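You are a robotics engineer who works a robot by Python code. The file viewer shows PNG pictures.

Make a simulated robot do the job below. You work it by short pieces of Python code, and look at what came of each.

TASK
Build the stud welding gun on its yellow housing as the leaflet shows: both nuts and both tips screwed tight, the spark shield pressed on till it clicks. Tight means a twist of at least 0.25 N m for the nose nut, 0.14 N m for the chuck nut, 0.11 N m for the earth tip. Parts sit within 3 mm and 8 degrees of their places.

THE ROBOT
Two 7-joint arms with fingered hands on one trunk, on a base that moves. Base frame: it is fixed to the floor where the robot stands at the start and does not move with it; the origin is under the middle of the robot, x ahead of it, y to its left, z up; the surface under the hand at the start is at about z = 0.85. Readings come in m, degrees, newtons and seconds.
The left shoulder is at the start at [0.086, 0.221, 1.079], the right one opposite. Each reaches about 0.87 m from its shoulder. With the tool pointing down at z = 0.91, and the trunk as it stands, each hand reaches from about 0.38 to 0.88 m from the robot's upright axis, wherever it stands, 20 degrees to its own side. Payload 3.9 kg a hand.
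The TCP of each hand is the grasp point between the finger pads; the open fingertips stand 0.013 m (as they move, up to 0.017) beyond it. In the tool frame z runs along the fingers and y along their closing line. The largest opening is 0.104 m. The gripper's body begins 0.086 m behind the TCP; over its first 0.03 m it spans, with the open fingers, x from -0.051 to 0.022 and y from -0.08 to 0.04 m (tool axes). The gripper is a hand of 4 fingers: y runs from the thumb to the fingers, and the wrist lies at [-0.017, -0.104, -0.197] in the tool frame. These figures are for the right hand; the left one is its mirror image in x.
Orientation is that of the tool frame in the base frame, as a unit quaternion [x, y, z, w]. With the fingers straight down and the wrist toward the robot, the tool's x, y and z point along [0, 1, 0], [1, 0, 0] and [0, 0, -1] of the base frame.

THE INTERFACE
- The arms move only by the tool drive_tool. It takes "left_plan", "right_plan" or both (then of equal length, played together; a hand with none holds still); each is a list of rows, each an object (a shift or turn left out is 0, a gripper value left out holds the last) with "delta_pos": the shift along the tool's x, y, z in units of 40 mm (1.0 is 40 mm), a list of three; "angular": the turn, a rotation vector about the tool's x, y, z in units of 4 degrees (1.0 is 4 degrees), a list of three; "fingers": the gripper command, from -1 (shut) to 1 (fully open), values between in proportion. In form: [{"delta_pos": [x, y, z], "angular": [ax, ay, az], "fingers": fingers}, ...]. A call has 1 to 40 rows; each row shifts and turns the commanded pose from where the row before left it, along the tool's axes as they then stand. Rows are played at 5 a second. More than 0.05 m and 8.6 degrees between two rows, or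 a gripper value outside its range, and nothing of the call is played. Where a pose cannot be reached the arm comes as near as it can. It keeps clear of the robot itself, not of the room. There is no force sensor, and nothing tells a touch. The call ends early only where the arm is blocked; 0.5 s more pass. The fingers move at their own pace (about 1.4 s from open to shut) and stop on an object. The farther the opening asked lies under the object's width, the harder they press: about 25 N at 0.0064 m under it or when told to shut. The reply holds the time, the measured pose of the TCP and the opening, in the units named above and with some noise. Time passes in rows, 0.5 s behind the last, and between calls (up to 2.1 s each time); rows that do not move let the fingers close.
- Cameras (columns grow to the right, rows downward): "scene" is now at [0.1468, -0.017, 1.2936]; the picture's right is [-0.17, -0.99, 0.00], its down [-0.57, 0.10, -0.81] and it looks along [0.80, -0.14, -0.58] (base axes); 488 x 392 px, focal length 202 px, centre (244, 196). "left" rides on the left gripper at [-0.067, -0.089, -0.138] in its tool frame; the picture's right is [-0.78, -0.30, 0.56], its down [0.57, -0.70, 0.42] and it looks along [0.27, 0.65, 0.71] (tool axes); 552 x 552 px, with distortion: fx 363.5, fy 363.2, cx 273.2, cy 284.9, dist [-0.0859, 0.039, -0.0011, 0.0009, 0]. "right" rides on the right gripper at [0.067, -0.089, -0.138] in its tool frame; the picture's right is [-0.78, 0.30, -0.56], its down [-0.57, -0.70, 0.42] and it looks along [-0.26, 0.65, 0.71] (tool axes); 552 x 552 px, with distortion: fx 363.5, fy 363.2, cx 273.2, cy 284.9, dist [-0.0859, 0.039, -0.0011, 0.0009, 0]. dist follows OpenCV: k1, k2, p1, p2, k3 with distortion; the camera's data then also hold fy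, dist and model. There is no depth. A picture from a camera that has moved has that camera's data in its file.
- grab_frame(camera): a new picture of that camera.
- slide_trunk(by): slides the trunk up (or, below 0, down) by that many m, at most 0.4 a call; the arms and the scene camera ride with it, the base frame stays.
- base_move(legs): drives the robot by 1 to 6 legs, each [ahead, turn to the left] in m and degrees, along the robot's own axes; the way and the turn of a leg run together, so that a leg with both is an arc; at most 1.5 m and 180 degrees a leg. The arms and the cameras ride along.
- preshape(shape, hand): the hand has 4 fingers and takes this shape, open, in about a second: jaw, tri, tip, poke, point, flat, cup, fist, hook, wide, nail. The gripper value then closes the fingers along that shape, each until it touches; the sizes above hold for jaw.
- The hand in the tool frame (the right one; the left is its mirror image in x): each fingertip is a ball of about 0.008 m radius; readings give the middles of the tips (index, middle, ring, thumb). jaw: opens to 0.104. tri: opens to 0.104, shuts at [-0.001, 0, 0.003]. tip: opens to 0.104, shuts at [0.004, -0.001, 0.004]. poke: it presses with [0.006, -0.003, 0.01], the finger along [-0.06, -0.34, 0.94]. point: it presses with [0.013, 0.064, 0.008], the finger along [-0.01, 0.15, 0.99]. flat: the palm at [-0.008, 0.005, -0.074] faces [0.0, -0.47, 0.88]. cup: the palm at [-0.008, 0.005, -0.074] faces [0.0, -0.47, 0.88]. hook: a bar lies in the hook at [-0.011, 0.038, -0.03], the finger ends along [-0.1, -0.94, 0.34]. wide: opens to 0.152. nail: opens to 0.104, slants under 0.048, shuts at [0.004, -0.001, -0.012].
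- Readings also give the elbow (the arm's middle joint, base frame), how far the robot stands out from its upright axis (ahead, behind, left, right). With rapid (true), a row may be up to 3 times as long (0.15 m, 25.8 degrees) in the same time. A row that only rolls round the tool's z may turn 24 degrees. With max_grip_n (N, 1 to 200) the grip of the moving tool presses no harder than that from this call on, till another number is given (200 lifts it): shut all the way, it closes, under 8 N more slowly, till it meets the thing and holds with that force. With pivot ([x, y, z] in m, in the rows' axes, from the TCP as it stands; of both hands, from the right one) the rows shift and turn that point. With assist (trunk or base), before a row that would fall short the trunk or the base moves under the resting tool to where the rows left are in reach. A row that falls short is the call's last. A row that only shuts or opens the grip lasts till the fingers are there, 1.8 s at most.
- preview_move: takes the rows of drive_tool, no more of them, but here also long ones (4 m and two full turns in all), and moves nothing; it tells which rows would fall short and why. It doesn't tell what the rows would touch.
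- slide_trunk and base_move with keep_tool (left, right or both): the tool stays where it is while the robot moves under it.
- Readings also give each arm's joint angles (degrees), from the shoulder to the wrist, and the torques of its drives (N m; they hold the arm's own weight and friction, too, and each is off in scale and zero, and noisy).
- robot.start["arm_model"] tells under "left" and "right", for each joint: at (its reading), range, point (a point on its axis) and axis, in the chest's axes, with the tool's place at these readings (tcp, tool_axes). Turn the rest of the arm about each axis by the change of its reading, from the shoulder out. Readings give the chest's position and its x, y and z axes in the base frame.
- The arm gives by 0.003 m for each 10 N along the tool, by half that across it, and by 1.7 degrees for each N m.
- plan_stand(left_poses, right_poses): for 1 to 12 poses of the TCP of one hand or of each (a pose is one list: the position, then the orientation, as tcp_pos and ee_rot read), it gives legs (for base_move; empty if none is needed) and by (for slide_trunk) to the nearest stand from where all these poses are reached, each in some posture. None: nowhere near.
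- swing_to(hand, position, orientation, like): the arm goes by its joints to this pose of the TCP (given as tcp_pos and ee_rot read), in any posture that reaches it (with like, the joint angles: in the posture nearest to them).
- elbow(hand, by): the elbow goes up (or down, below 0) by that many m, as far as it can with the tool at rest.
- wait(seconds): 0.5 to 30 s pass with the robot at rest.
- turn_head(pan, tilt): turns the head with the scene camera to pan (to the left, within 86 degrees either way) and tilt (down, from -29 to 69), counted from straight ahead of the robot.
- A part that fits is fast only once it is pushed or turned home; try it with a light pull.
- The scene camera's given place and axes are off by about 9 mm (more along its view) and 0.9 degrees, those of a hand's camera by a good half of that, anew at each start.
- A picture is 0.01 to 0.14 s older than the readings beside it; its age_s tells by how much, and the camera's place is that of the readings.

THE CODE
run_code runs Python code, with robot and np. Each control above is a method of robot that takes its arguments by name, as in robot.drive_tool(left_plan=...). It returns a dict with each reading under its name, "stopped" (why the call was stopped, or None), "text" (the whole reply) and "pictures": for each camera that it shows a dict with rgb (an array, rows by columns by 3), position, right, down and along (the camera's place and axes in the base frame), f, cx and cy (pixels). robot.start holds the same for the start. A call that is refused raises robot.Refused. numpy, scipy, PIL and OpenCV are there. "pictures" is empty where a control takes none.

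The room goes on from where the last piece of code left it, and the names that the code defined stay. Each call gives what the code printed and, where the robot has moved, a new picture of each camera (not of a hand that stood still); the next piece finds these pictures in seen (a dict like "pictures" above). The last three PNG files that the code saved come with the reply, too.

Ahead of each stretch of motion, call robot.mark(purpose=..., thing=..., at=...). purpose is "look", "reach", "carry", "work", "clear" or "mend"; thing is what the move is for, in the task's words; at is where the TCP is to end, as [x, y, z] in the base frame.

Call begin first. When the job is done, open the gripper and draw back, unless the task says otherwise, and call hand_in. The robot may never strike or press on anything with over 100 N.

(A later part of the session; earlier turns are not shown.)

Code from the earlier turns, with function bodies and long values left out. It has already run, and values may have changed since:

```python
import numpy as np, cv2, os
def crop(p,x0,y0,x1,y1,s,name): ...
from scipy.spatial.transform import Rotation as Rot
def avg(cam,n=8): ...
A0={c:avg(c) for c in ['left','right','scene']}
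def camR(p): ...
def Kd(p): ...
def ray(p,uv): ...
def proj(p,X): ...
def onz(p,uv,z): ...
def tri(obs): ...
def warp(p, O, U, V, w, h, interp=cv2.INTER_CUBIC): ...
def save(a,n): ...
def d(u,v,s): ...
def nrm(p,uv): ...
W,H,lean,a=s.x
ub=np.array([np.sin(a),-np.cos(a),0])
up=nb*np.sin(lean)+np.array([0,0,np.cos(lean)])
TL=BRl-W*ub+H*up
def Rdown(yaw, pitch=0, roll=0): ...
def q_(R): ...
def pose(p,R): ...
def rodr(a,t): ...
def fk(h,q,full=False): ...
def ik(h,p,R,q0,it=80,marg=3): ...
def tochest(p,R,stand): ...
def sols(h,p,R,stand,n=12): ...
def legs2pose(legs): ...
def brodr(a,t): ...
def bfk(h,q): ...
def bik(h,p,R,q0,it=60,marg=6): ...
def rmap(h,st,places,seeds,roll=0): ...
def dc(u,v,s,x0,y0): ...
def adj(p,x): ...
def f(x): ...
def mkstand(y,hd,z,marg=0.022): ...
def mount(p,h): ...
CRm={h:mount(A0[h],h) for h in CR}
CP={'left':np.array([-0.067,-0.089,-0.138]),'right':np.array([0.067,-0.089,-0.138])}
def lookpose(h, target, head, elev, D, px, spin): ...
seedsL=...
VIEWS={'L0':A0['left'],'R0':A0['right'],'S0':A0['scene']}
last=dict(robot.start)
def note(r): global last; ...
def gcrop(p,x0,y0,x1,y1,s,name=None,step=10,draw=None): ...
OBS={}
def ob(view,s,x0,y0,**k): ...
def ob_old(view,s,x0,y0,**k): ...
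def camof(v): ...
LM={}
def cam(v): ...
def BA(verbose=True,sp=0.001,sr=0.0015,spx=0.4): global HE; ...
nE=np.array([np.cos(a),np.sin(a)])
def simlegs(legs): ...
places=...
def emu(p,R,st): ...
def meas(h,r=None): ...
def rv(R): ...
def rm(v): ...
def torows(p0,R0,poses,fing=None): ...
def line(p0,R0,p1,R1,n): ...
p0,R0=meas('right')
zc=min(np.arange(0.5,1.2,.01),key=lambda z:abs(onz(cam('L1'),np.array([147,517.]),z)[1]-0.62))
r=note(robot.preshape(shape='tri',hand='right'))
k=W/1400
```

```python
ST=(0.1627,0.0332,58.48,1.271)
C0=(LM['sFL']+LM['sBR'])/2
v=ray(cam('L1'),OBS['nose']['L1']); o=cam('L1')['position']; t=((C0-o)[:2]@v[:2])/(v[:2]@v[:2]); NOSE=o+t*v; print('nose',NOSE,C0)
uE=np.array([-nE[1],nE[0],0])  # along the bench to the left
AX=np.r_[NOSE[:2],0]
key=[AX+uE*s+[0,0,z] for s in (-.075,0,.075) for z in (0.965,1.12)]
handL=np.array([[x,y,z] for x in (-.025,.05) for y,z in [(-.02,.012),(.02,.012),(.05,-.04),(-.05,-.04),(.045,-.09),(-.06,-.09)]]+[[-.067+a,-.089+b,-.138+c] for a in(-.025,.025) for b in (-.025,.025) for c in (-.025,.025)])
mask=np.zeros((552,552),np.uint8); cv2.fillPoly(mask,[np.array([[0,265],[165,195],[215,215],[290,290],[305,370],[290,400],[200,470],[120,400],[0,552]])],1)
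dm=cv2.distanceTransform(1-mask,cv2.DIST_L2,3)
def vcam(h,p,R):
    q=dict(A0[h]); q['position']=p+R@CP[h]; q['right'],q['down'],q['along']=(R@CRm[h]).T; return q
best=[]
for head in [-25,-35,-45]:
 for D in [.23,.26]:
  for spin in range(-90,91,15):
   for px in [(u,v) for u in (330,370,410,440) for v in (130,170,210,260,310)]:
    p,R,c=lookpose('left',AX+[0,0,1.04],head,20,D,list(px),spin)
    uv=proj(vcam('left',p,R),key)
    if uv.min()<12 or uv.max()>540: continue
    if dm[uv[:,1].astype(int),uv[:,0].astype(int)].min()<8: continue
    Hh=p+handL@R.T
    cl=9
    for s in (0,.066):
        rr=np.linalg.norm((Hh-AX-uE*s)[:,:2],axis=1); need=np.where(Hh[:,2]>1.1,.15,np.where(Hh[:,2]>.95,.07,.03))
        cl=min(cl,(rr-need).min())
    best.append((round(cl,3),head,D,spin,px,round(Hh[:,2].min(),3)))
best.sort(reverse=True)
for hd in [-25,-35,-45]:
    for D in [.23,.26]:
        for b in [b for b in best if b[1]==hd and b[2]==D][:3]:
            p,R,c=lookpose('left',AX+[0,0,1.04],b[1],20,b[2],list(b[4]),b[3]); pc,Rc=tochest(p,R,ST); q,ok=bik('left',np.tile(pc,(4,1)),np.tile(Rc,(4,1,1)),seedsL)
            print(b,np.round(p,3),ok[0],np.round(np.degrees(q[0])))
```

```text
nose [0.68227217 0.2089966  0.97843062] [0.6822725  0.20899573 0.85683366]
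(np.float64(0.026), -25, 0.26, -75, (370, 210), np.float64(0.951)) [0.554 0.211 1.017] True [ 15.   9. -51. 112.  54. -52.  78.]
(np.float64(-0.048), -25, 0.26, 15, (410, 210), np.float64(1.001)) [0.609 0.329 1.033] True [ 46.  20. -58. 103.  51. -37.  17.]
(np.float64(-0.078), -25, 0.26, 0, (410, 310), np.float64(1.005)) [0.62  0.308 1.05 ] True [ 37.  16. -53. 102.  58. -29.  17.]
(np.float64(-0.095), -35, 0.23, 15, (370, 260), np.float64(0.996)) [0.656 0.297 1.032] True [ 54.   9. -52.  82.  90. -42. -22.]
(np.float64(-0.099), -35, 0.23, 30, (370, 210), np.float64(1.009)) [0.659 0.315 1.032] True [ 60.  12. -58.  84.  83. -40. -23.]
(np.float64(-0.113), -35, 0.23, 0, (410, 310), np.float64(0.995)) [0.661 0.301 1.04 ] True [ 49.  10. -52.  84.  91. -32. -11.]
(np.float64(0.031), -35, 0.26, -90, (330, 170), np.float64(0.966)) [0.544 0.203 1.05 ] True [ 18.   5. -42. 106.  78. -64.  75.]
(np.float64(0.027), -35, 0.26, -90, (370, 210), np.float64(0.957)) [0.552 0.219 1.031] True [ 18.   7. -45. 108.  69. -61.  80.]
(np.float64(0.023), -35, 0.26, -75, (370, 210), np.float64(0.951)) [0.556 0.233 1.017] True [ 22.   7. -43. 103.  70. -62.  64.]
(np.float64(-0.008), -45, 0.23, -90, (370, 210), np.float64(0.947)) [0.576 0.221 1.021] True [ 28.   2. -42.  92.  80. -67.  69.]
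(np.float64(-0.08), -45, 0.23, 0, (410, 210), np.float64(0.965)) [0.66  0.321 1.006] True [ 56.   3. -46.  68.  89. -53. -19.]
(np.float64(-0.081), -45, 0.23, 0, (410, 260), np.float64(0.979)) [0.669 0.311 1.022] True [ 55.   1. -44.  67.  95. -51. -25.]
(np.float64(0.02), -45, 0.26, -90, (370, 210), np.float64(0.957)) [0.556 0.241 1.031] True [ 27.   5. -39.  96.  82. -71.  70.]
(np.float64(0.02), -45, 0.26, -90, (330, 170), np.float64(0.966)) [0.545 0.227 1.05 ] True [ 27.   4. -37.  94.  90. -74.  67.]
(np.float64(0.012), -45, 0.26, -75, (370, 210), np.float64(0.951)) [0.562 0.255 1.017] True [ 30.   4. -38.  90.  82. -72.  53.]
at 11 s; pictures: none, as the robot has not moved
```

```python
best=[]
for head in [-30,-40,-50]:
 for D in [.28,.30]:
  for spin in range(-90,91,15):
   for px in [(u,v) for u in (300,330,360,390,420,445) for v in (110,140,170,200,240,280)]:
    p,R,c=lookpose('left',AX+[0,0,1.04],head,18,D,list(px),spin)
    uv=proj(vcam('left',p,R),key)
    if uv.min()<12 or uv.max()>540: continue
    if dm[uv[:,1].astype(int),uv[:,0].astype(int)].min()<8: continue
    Hh=p+handL@R.T
    cl=9
    for s in (0,.066):
        rr=np.linalg.norm((Hh-AX-uE*s)[:,:2],axis=1); need=np.where(Hh[:,2]>1.1,.15,np.where(Hh[:,2]>.95,.07,.03))
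        cl=min(cl,(rr-need).min())
    best.append((round(float(cl),3),head,D,spin,px,round(float(Hh[:,2].min()),3)))
best.sort(reverse=True)
for hd in [-30,-40,-50]:
    for D in [.28,.30]:
      for sel in (lambda s:s<=-45,lambda s:s>-45):
        for b in [b for b in best if b[1]==hd and b[2]==D and sel(b[3])][:2]:
            p,R,c=lookpose('left',AX+[0,0,1.04],b[1],18,b[2],list(b[4]),b[3]); pc,Rc=tochest(p,R,ST); q,ok=bik('left',np.tile(pc,(4,1)),np.tile(Rc,(4,1,1)),seedsL)
            print(b,np.round(p,3),np.round(c,3),ok[0],np.round(np.degrees(q[0])))
```

```text
(0.056, -30, 0.28, -90, (360, 170), 0.96) [0.523 0.205 1.04 ] [0.452 0.342 1.127] True [ 12.   9. -44. 114.  71. -62.  79.]
(0.052, -30, 0.28, -90, (330, 170), 0.966) [0.528 0.2   1.052] [0.452 0.342 1.127] True [ 11.   7. -43. 113.  74. -60.  77.]
(-0.02, -30, 0.28, 0, (420, 240), 0.986) [0.599 0.335 1.028] [0.452 0.342 1.127] True [ 41.  20. -51. 101.  67. -37.  10.]
(-0.025, -30, 0.28, 0, (390, 170), 0.964) [0.579 0.332 1.004] [0.452 0.342 1.127] True [ 42.  19. -51. 100.  66. -50.  11.]
(0.076, -30, 0.3, -90, (390, 170), 0.96) [0.501 0.22  1.034] [0.435 0.352 1.133] True [ 12.  13. -43. 118.  69. -65.  82.]
(0.072, -30, 0.3, -90, (360, 170), 0.966) [0.507 0.214 1.046] [0.435 0.352 1.133] True [ 11.  11. -42. 117.  72. -64.  79.]
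(0.051, -30, 0.3, -15, (390, 170), 0.954) [0.548 0.324 0.999] [0.435 0.352 1.133] True [ 34.  18. -45. 103.  68. -56.  19.]
(0.051, -30, 0.3, -30, (360, 170), 0.949) [0.532 0.29  0.998] [0.435 0.352 1.133] True [ 29.  15. -42. 104.  73. -62.  26.]
(0.046, -40, 0.28, -90, (390, 200), 0.954) [0.532 0.244 1.027] [0.478 0.38  1.127] True [ 21.   8. -39. 104.  78. -69.  73.]
(0.046, -40, 0.28, -90, (390, 170), 0.954) [0.521 0.239 1.028] [0.478 0.38  1.127] True [ 22.   9. -39. 104.  82. -73.  72.]
(0.022, -40, 0.28, -15, (390, 170), 0.948) [0.585 0.333 0.993] [0.478 0.38  1.127] True [ 44.  11. -43.  85.  81. -62.   2.]
(-0.028, -40, 0.28, 0, (420, 200), 0.975) [0.614 0.354 1.016] [0.478 0.38  1.127] True [ 48.  13. -46.  86.  82. -51.  -9.]
(0.065, -40, 0.3, -90, (390, 200), 0.96) [0.517 0.256 1.033] [0.464 0.392 1.133] True [ 20.  10. -37. 107.  79. -72.  73.]
(0.065, -40, 0.3, -90, (390, 170), 0.96) [0.506 0.251 1.034] [0.464 0.392 1.133] True [ 21.  11. -37. 106.  83. -75.  72.]
(0.045, -40, 0.3, -30, (390, 170), 0.946) [0.553 0.327 0.994] [0.464 0.392 1.133] True [ 38.  11. -39.  89.  81. -68.  14.]
(0.041, -40, 0.3, -15, (390, 170), 0.954) [0.57  0.345 0.999] [0.464 0.392 1.133] True [ 43.  13. -41.  87.  82. -64.   2.]
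(0.036, -50, 0.28, -90, (390, 200), 0.954) [0.54  0.269 1.027] [0.511 0.413 1.127] True [ 32.   6. -36.  90.  89. -78.  63.]
(0.036, -50, 0.28, -90, (360, 170), 0.96) [0.531 0.26  1.04 ] [0.511 0.413 1.127] True [ 32.   5. -34.  88.  94. -82.  61.]
(-0.025, -50, 0.28, -15, (420, 240), 0.966) [0.632 0.349 1.013] [0.511 0.413 1.127] True [ 53.   2. -36.  64.  94. -63. -17.]
(-0.028, -50, 0.28, 0, (445, 240), 0.988) [0.652 0.364 1.03 ] [0.511 0.413 1.127] True [ 56.   4. -38.  64.  96. -58. -30.]
(0.055, -50, 0.3, -90, (330, 140), 0.973) [0.509 0.266 1.06 ] [0.499 0.428 1.133] True [ 31.   5. -31.  88. 100. -87.  61.]
(0.054, -50, 0.3, -90, (390, 200), 0.96) [0.528 0.284 1.033] [0.499 0.428 1.133] True [ 31.   8. -34.  91.  90. -80.  63.]
(0.036, -50, 0.3, -30, (390, 170), 0.946) [0.575 0.348 0.994] [0.499 0.428 1.133] True [ 51.   5. -36.  67.  90. -77.  -1.]
(0.032, -50, 0.3, -15, (390, 170), 0.954) [0.596 0.363 0.999] [0.499 0.428 1.133] True [ 55.   5. -38.  64.  91. -73. -15.]
at 11 s; pictures: none, as the robot has not moved
```

```python
CMD={'left':(np.array([0.2741,0.565,1.2544]),Rdown(58.5)),'right':(np.array([0.6526,0.3907,1.3332]),Rdown(58.48))}
def F(op): return float(np.clip(op/0.052-1,-1,1))
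def mkpath(p0,R0,wps,acc=0.014,wmax=8.0,n=None):
    # wps: dicts p,R,v (m per row),r (corner radius),f (finger command from this leg on)
    P=[np.array(p0,float)]+[np.array(w['p'],float) for w in wps]; Rs=[R0]
    for w in wps: Rs.append(w.get('R',Rs[-1]))
    seglen=[max(np.linalg.norm(P[i+1]-P[i]),np.linalg.norm(rv(Rs[i].T@Rs[i+1]))*0.1,1e-6) for i in range(len(wps))]
    cum=np.r_[0,np.cumsum(seglen)]
    def at(s):
        i=int(np.clip(np.searchsorted(cum,s,side='right')-1,0,len(wps)-1)); t=(s-cum[i])/seglen[i]
        return P[i]+(P[i+1]-P[i])*t,Rs[i]@rm(rv(Rs[i].T@Rs[i+1])*t),i
    rad=[min(wps[i].get('r',0.03),seglen[i]*.5,seglen[i+1]*.5) for i in range(len(wps)-1)]
    def sm(s):
        p,R,i=at(s)
        for k,r_ in enumerate(rad):
            c=cum[k+1]
            if r_>0 and abs(s-c)<r_:
                t=(s-c+r_)/(2*r_); a,Ra,_=at(c-r_); b,Rb,_=at(c+r_)
                p=(1-t)**2*a+2*t*(1-t)*P[k+1]+t*t*b
                R=Rs[k+1]@rm((1-t)**2*rv(Rs[k+1].T@Ra)+t*t*rv(Rs[k+1].T@Rb))
        return p,R,i
    N=int(np.clip(cum[-1]/0.0015,30,500)); ss=np.linspace(0,cum[-1],N+1); D=[sm(s) for s in ss]; ds=cum[-1]/N
    vl=np.zeros(N)
    for k in range(N):
        dp=np.linalg.norm(D[k+1][0]-D[k][0]); da=np.degrees(np.linalg.norm(cv2.Rodrigues(D[k][1].T@D[k+1][1])[0]))
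        w=wps[D[k][2]]; vl[k]=ds/max(dp/w.get('v',0.045),da/w.get('w',wmax),ds/0.06)
    v=np.r_[0,np.minimum(vl[:-1],vl[1:]),0]
    for k in range(N): v[k+1]=min(v[k+1],np.sqrt(v[k]**2+2*acc*ds))
    for k in range(N,0,-1): v[k-1]=min(v[k-1],np.sqrt(v[k]**2+2*acc*ds))
    T=np.r_[0,np.cumsum(2*ds/(v[:-1]+v[1:]))]
    m=max(int(np.ceil(T[-1]-1e-6)),1,n or 0)
    out=[];fs=[]
    for t in np.arange(1,m+1)/m*T[-1]:
        p,R,i=sm(min(np.interp(t,T,ss),cum[-1])); out.append((p,R))
        fl=[w['f'] for w in wps[:i+1] if 'f' in w]; fs.append(fl[-1] if fl else None)
    out[-1]=(P[-1],Rs[-1])
    return out,fs
RES={'left':[],'right':[]}
def show(h):
    p,R=meas(h); pc,Rc=CMD[h]
    print(h,'t',last['time'],'tcp',np.round(p,4),'off mm',np.round((p-pc)*1e3,1),'rot',np.round(np.degrees(rv(R@Rc.T)),2),'open',last[h+'_opening'],'q',last[h+'_joint angles'],'trunk',last['chest position'][2])
    if h=='right': print('   tips',np.round(np.array(last[h+'_fingertips'])*1e3,1).tolist(),'tq',last[h+'_joint torques'])
def play(plans,prev=False,**kw):
    # plans: hand -> (poses,fingers)
    n=max(len(v[0]) for v in plans.values()); r=None
    for a in range(0,n,40):
        args={h+'_plan':torows(*CMD[h],v[0][a:a+40],v[1][a:a+40]) for h,v in plans.items()}
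        pv=robot.preview_move(**args)['text']
        if prev or not pv.startswith('every row is in reach'):
            print('PREVIEW',n,'rows:',pv[:600]); return None
        r=note(robot.drive_tool(**args,**kw))
        for h,v in plans.items():
            CMD[h]=v[0][a:a+40][-1]; p,R=meas(h); RES[h].append(np.r_[p-CMD[h][0],rv(R@CMD[h][1].T)])
        if r.get('stopped'): print(r['text']); break
    for h in plans: show(h)
    return r
def go(wps,h='right',prev=False,hold=0,acc=0.014,**kw):
    if isinstance(wps,dict): wps=[wps]
    ps,fs=mkpath(*CMD[h],wps,acc=acc)
    ps=ps+[ps[-1]]*hold; fs=fs+[None]*hold
    return play({h:(ps,fs)},prev,**kw)
pO,RO,cO=lookpose('left',AX+[0,0,1.04],-40,18,.29,[390,170],-22); print(pO,cO)
wl=[dict(p=pO,R=RO,f=-0.9)]
wr=[dict(p=[0.715,0.125,1.085],R=Rdown(-5),f=F(0.04))]
a=mkpath(*CMD['left'],wl); b=mkpath(*CMD['right'],wr); n=max(len(a[0]),len(b[0])); print(len(a[0]),len(b[0]))
a=mkpath(*CMD['left'],wl,n=n); b=mkpath(*CMD['right'],wr,n=n)
robot.mark(purpose='reach',thing='red bumper',at=[0.955,0.0,0.86])
r=play({'left':a,'right':b})
```

```text
[0.56926787 0.33105152 0.99270057] [0.47099221 0.38628153 1.12961493]
14 12
left t 14.3 tcp [0.5695 0.3308 0.9941] off mm [ 0.2 -0.3  1.4] rot [-0.04  0.18 -0.18] open 0.0038 q [43.6, 13.3, -43.9, 87.0, 84.0, -62.4, 8.5] trunk 1.2711
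right t 14.3 tcp [0.7159 0.1246 1.0845] off mm [ 0.9 -0.4 -0.5] rot [0.17 0.15 0.38] open 0.04 q [44.3, 133.2, -53.0, 135.4, -103.9, 66.6, -81.9] trunk 1.2711
   tips [[8.5, 28.6, 4.2], [-10.9, 27.2, 3.5], [-30.6, -6.6, -53.8], [-0.1, -28.8, 3.3]] tq [5.01, 7.19, 6.04, -3.73, 0.09, 0.14, 0.04]
at 14 s; pictures: scene, right, left
```

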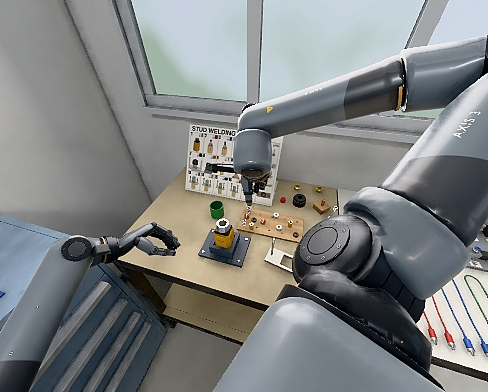

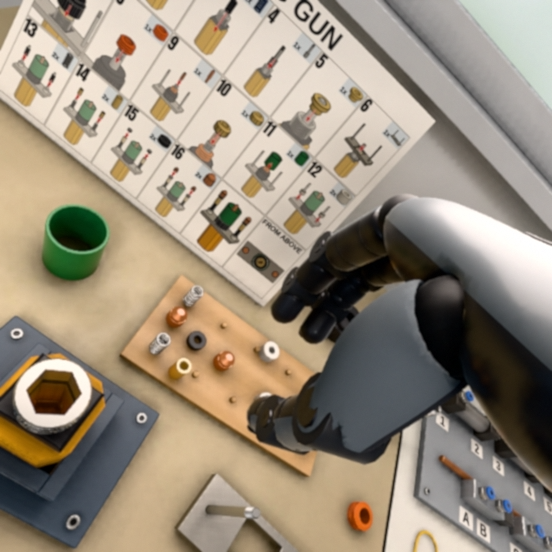

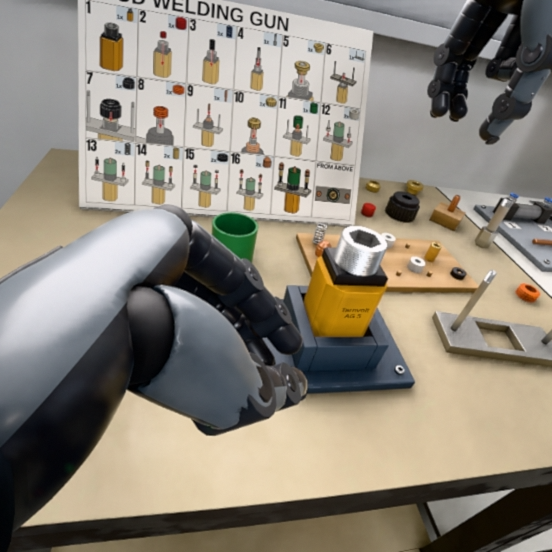

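```python
for c,n in [('left','L3'),('right','R3'),('scene','S3')]: VIEWS[n]=avg(c,8)
gcrop(VIEWS['R3'],0,300,180,552,5.5,'a.png')
gcrop(VIEWS['L3'],280,160,552,400,5,'b.png')
gcrop(VIEWS['L3'],70,0,380,230,4.5,'c.png')
```

```text
at 14 s; pictures: a.png, b.png, c.png
```

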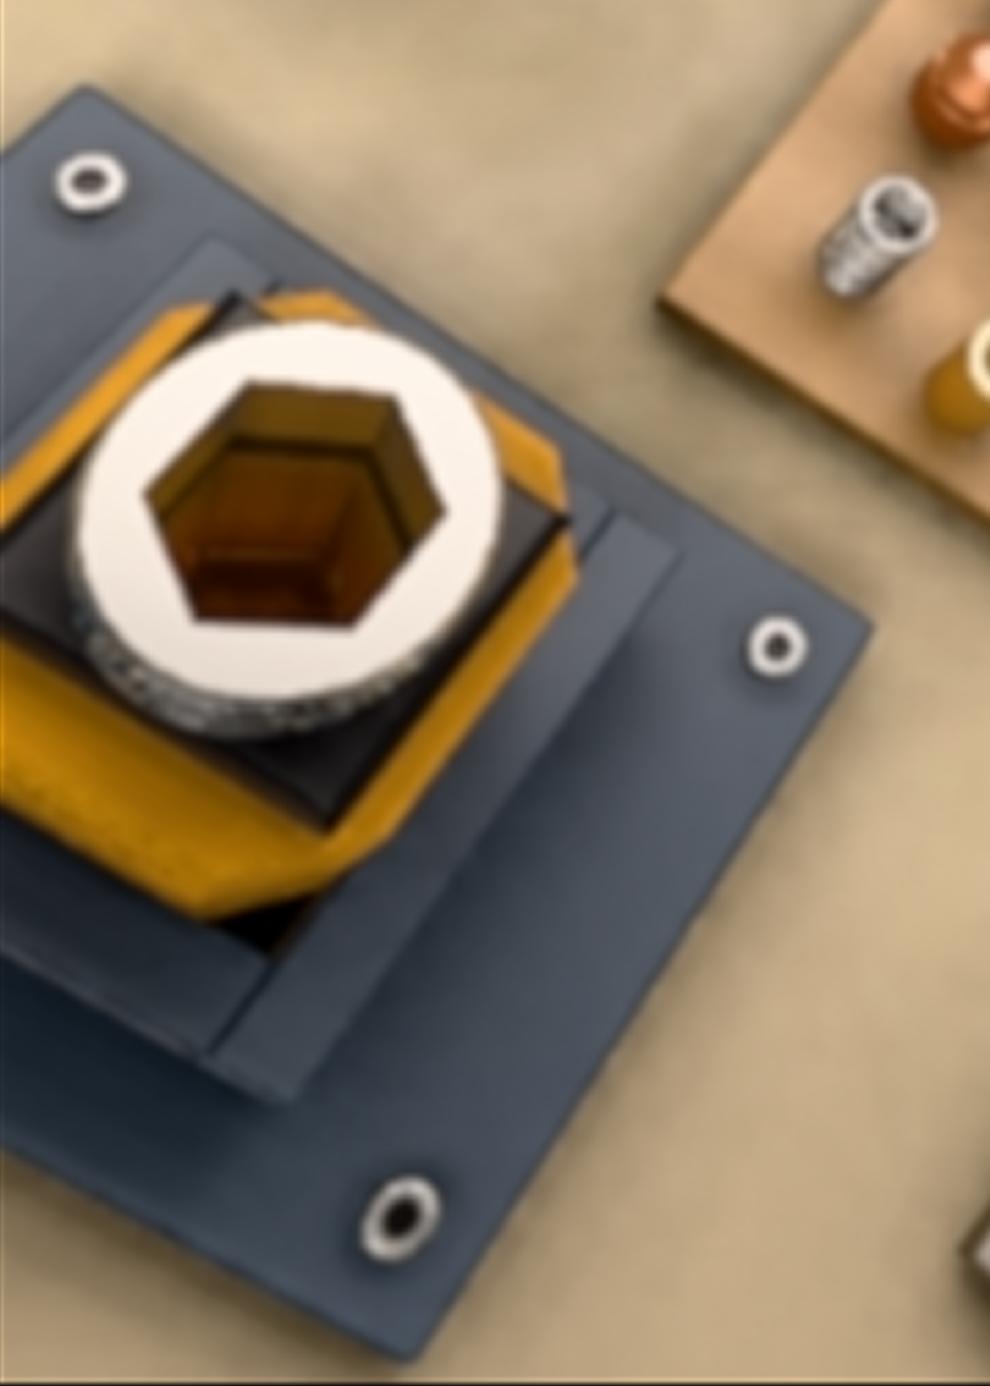

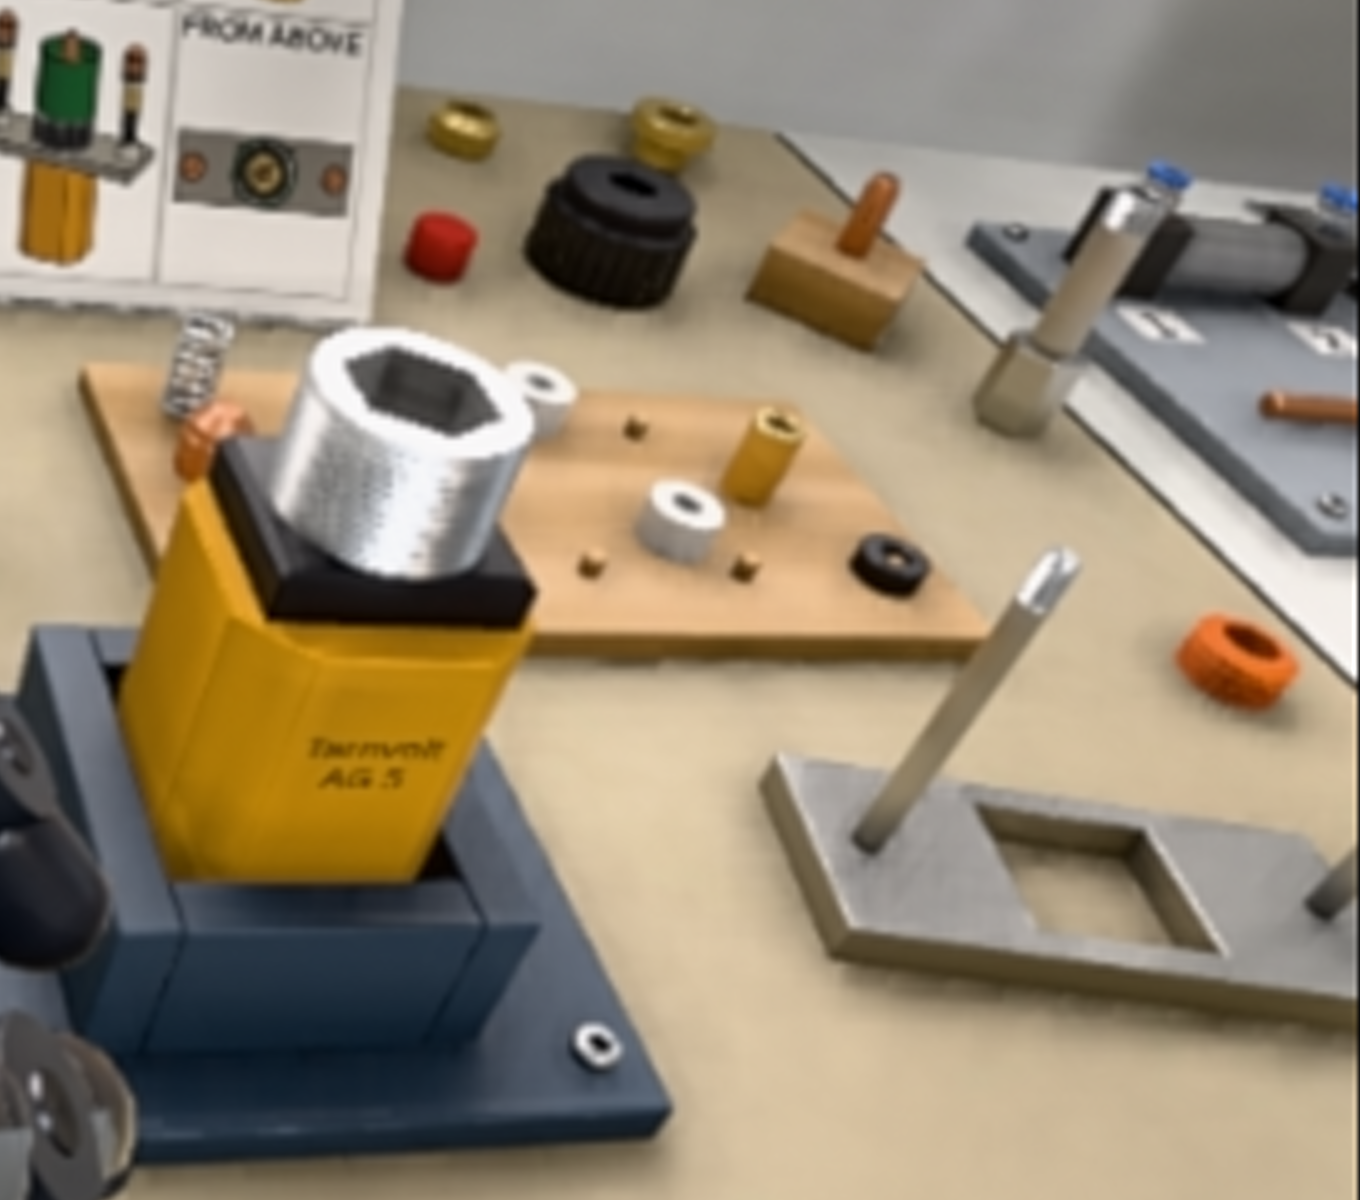

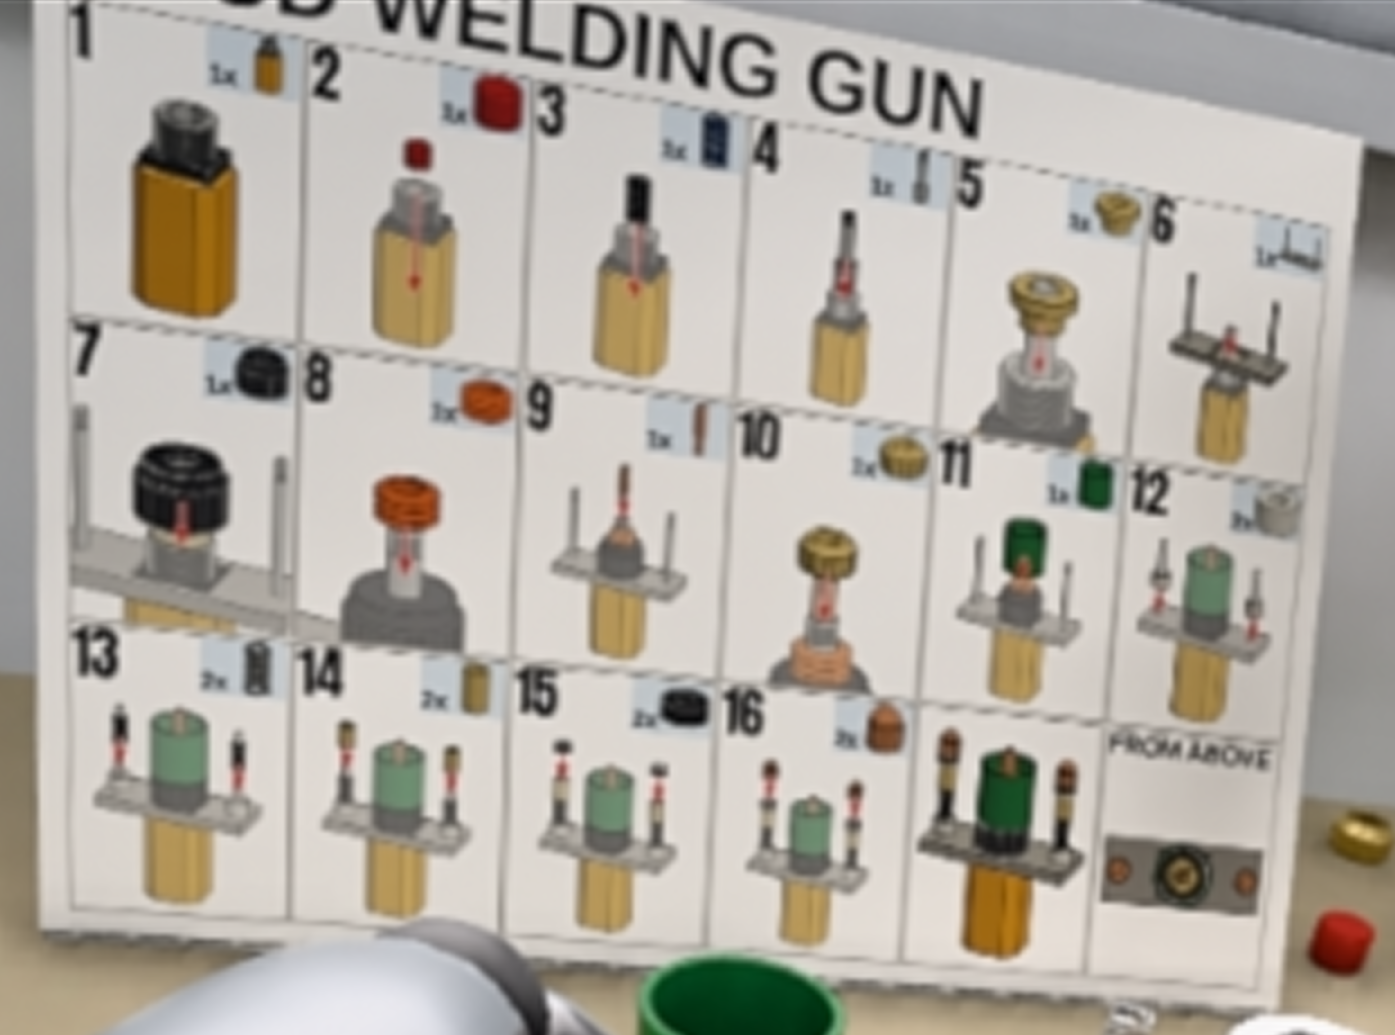

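```python
gcrop(VIEWS['R3'],30,190,330,490,4.5,'a.png')
gcrop(VIEWS['L3'],400,0,552,160,7,'b.png')
gcrop(VIEWS['R3'],160,400,552,552,3.5,'c.png')
```

```text
at 14 s; pictures: a.png, b.png, c.png
```

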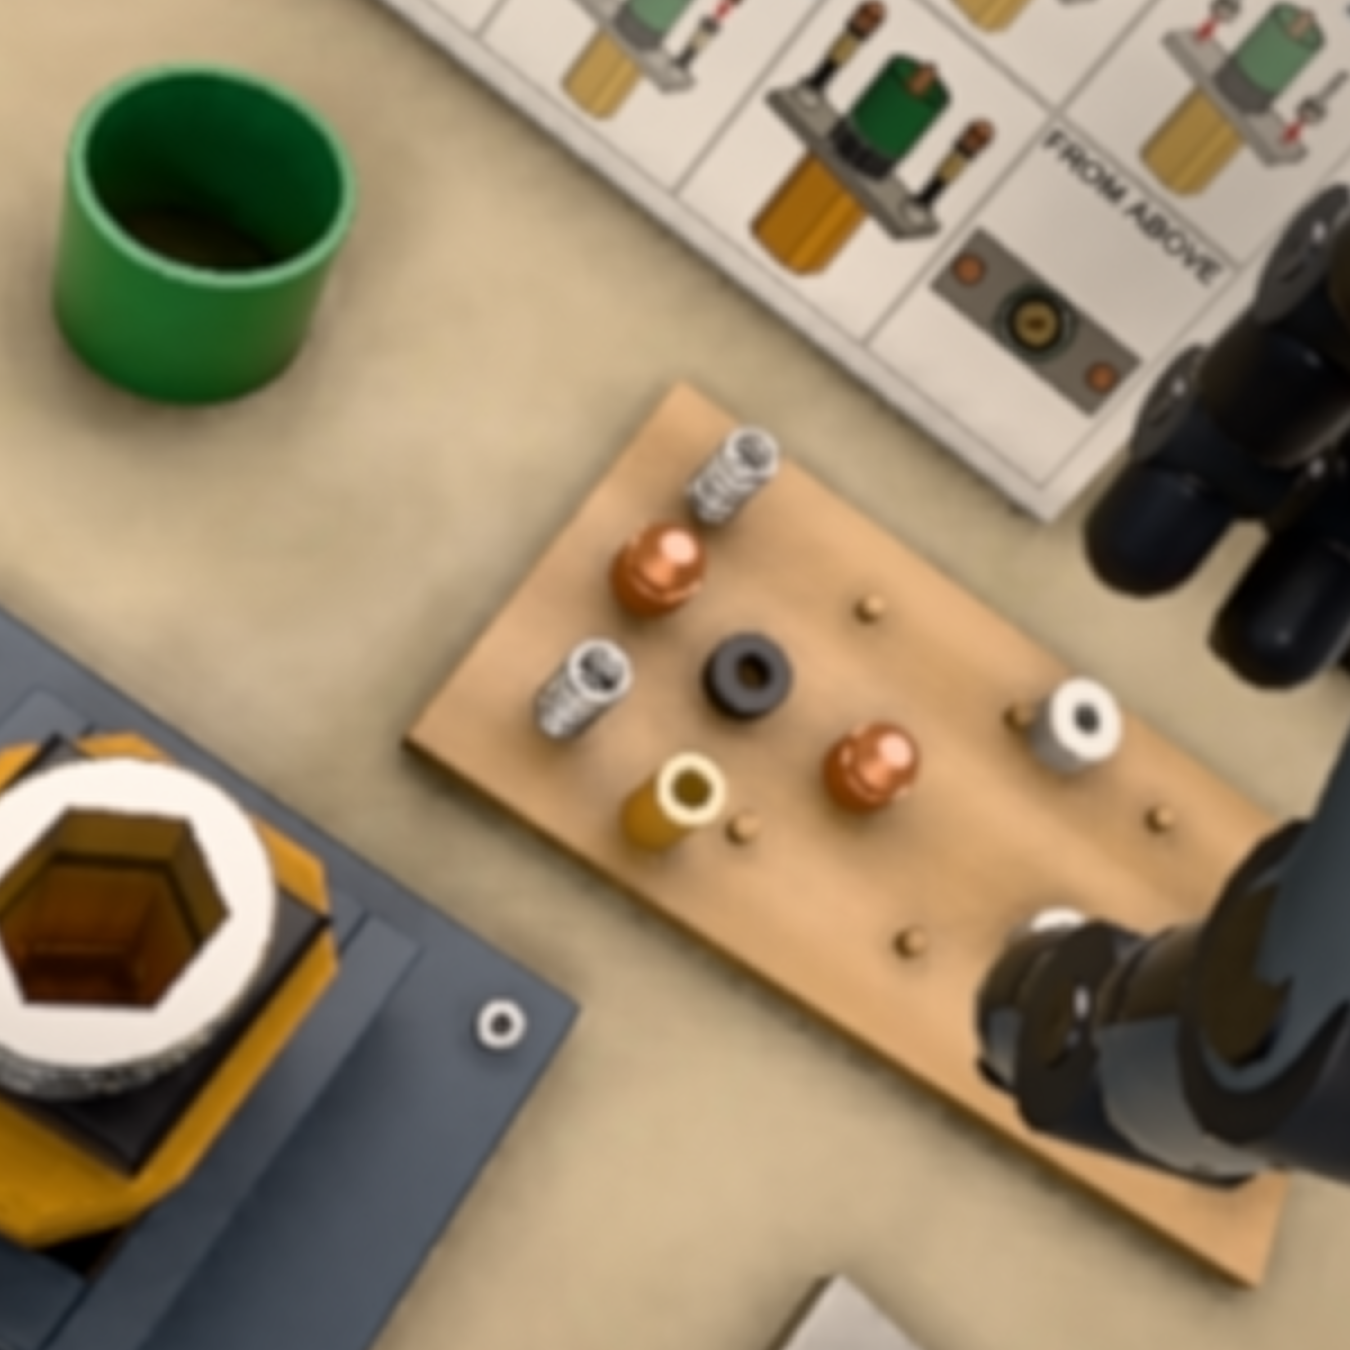

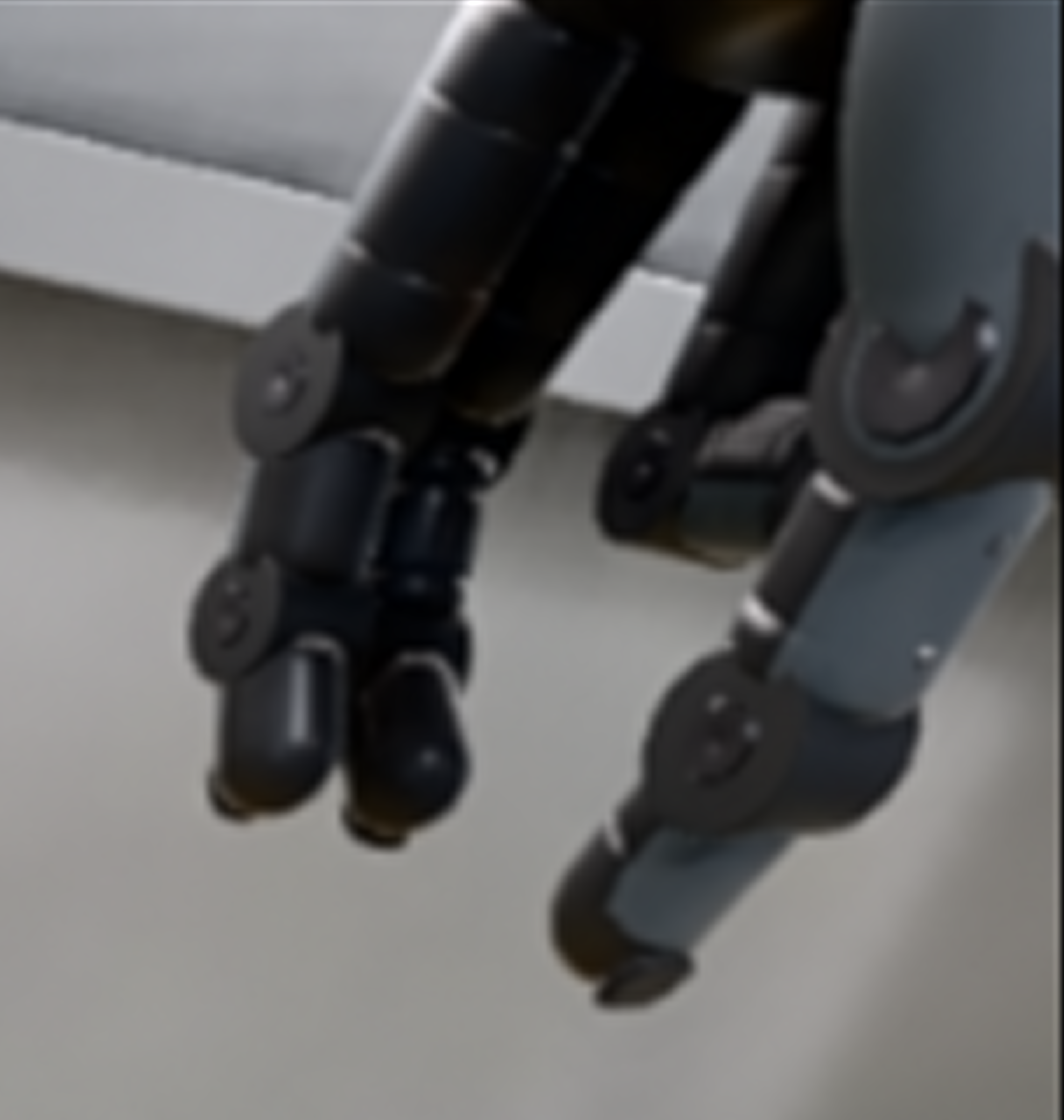

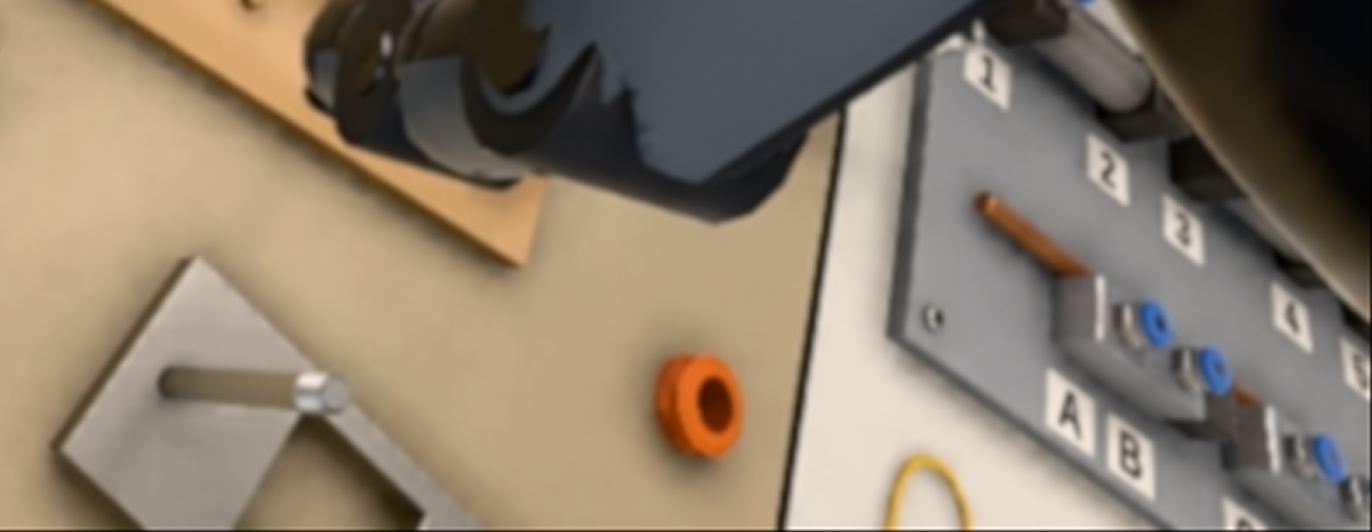

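```python
ob('R3',5.5,0,300,sBL=(90,181),sBR=(777,647),sFR=(401,1218),hx0=(246,380),hx1=(394,395),hx2=(447,513),hx3=(354,630),hx4=(195,620),hx5=(142,495),boardFL=(657,298),cBR=(570,519),cFR=(327,826),cBL=(233,292),sp1=(898,213))
ob('R3',4.5,30,190,green=(211,174),boardBL=(680,379),leafBR=(1046,523),sl2=(690,789),ring2=(752,672),w1=(1086,720),sp2=(753,453),peg5=(870,607),peg2=(1160,818),peg4=(910,941),peg6=(742,826),boardFR=(1254,1284))
ob('R3',3.5,160,400,pBL=(199,255),pFL=(58,446),postL=(334,395),orange=(715,406),pn1=(936,317))
ob('L3',5,280,160,sFR=(597,1044),hx0=(386,346),hx1=(464,372),hx2=(503,420),hx3=(455,436),hx4=(378,408),hx5=(345,365),cFR=(535,592),cFL=(277,581),cBL=(218,438),boardBL=(82,367),boardBR=(793,403),w1=(542,383),w2=(687,503),sl1=(781,423),ring1=(893,553),
  red=(441,247),nnut=(632,184),cnut=(468,113),bush=(675,114),chuck=(887,179),piston=(1141,196),postL=(1064,556),orange=(1246,638),pBL=(779,756),pFL=(849,927),hBL=(973,802),hBR=(1146,828),hFR=(1228,956),hFL=(1037,933),peg2=(636,427),peg3=(745,567),peg4=(592,565),pn1=(1333,503),pn2=(1017,231),leafBR=(370,323),tabBR=(772,131))
ob('L1',7,260,270,green=(197,152),cFR=(699,462),cFL=(483,537),cBR=(629,275),sp1=(694,48))
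ob('L1',5,320,60,boardBL=(86,960),ring2=(268,994),sp2=(133,936))
ob('L3',4.5,70,0,leafTR=(1364,137),leafBL=(40,929)); ob('R3',1,0,0,leafTR=(435,122)); ob('L1',1,0,0,leafTR=(296,63)); ob('R1',1,0,0,leafTR=(171,65))
BA()
```

```text
left [-5.7 -2.1 -4.2] [0.17 0.25 0.03] sd [2.  2.3 2.4] [0.13 0.15 0.15]
right [-5.7 -2.7 -2.8] [-0.07 -0.48  0.72] sd [1.9 2.5 2.2] [0.13 0.15 0.13]
scene [ 0. -0.  0.] [-0. -0. -0.] sd [8. 8. 8.] [0.63 0.63 0.63]
L0 rms 0.49 [-0.6 -0.9 -0. ] [ 0.05 -0.02 -0.04] []
L1 rms 0.50 [ 0.2 -0.6  0.1] [-0.04 -0.01  0.  ] [('cFR', [-1.6, -1.7])]
L3 rms 4.17 [ 0.1  1.5 -0.3] [0.   0.04 0.05] [('pFL', [-0.5, 1.2]), ('orange', [1.2, 0.8]), ('hx0', [-4.1, -2.8]), ('hx1', [-11.6, -7.7]), ('hx2', [-8.3, -5.1]), ('hx3', [5.3, 3.2]), ('hx4', [12.8, 7.9]), ('hx5', [7.3, 4.8])]
R0 rms 0.55 [-0.  -0.3 -0.9] [ 0.03  0.06 -0.01] [('tabBR', [1.6, -1.6])]
R1 rms 0.39 [0.1 0.1 0.4] [-0.05 -0.05  0.03] [('tabBR', [-0.6, 1.3])]
R3 rms 0.46 [-0.4  0.1  0.3] [ 0.02 -0.04  0.02] []
   leafBR [0.9076 0.0527 0.8542] [3.2 1.7 1.9]
   boardFR [ 0.7295 -0.0622  0.8566] [3.  1.7 1.9]
   boardBR [ 0.8461 -0.0795  0.8587] [3.1 1.8 2. ]
   boardFL [0.7657 0.1834 0.8554] [3.1 1.7 2.2]
   red [0.9497 0.0014 0.8592] [3.3 1.8 2. ]
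   nnut [ 0.9461 -0.069   0.8865] [3.3 1.8 2. ]
   w1 [0.8437 0.0328 0.8727] [3.1 1.7 1.8]
   w2 [0.782  0.0216 0.873 ] [3.  1.7 1.8]
   sl1 [ 0.8009 -0.0214  0.8849] [3.1 1.7 1.8]
   sl2 [0.7728 0.1268 0.8844] [3.1 1.7 2. ]
   ring1 [ 0.7581 -0.0415  0.8674] [3.  1.7 1.8]
   cnut [ 1.0479 -0.0695  0.8643] [3.5 1.9 2.2]
   bush [ 1.0424 -0.1693  0.8682] [3.6 2.  2.3]
   sFR [0.6261 0.1556 0.8644] [3.  1.7 1.6]
   sBR [0.7164 0.1403 0.8655] [3.  1.7 1.9]
   sFL [0.6485 0.2864 0.8633] [3.5 2.3 3.7]
   postL [0.6652 0.0477 0.9492] [2.9 1.6 1.6]
   pFL [0.6437 0.0695 0.8582] [3.  1.7 1.8]
   pBL [0.697  0.0498 0.861 ] [3.  1.7 1.8]
   hBL [0.6723 0.004  0.8606] [3.  1.7 1.7]
   hBR [ 0.6545 -0.0414  0.8612] [3.  1.7 1.8]
   hFR [ 0.6155 -0.0267  0.8619] [3.  1.7 1.9]
   hFL [0.6336 0.0185 0.8596] [3.  1.7 1.8]
   peg1 [ 0.8259 -0.0516  0.8622] [3.2 1.7 2. ]
   peg2 [ 0.8338 -0.0023  0.862 ] [3.1 1.7 1.9]
   peg3 [0.765  0.0083 0.8628] [3.  1.7 1.8]
   peg4 [0.7719 0.0574 0.8618] [3.  1.7 1.8]
   peg5 [0.8483 0.0967 0.862 ] [3.1 1.7 1.9]
   peg6 [0.779  0.1073 0.8626] [3.1 1.7 2.1]
   postR [ 0.6202 -0.0697  0.9521] [3.3 1.9 3.9]
   pBR [ 0.6449 -0.0917  0.8598] [3.7 1.9 5.8]
   pFR [ 0.5928 -0.0706  0.8493] [3.5 2.1 7.1]
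   piston [ 0.843  -0.1818  0.9403] [3.1 1.8 2. ]
   orange [ 0.7091 -0.1443  0.8656] [3.  1.8 2. ]
   pn1 [ 0.768  -0.2594  0.8649] [3.1 1.9 2.2]
   pn2 [ 0.9546 -0.29    0.8648] [3.5 2.1 2.5]
   chuck [ 0.9213 -0.161   0.9038] [3.3 1.9 2.1]
   tabBR [ 1.0719 -0.2589  0.8488] [3.8 2.2 2.6]
   leafB2 [1.1028 0.0221 0.8467] [6.1 2.4 4.6]
   sBL [0.7377 0.2695 0.8671] [3.2 1.9 3.5]
   mull [ 1.1082 -0.3183  1.1939] [4.8 2.4 2.6]
   hx0 [0.689  0.2231 0.9927] [2.9 1.7 1.7]
   hx1 [0.6948 0.2103 0.9885] [2.9 1.7 2. ]
   hx2 [0.6881 0.1994 0.9801] [2.9 1.6 1.9]
   hx3 [0.6749 0.2023 0.9775] [2.9 1.6 1.8]
   hx4 [0.6691 0.216  0.9832] [2.9 1.7 2. ]
   hx5 [0.6764 0.226  0.99  ] [2.9 1.7 1.8]
   cBR [0.6982 0.1865 0.9596] [3.  1.6 2.3]
   cFR [0.6585 0.1938 0.9591] [2.9 1.6 1.6]
   cBL [0.7059 0.2329 0.9596] [2.9 1.7 1.6]
   sp1 [0.7872 0.1564 0.8858] [3.3 1.7 3.2]
   green [0.8381 0.2776 0.9022] [5.  2.2 6. ]
   boardBL [0.8843 0.1668 0.8567] [3.3 1.8 2. ]
   ring2 [0.8136 0.1202 0.867 ] [3.4 1.8 3.2]
   sp2 [0.8554 0.146  0.8871] [3.8 1.8 3.7]
   cFL [0.6684 0.2388 0.9575] [3.  1.7 1.6]
   leafTR [1.053  0.0291 1.114 ] [3.3 1.9 1.9]
at 14 s; pictures: none, as the robot has not moved
```

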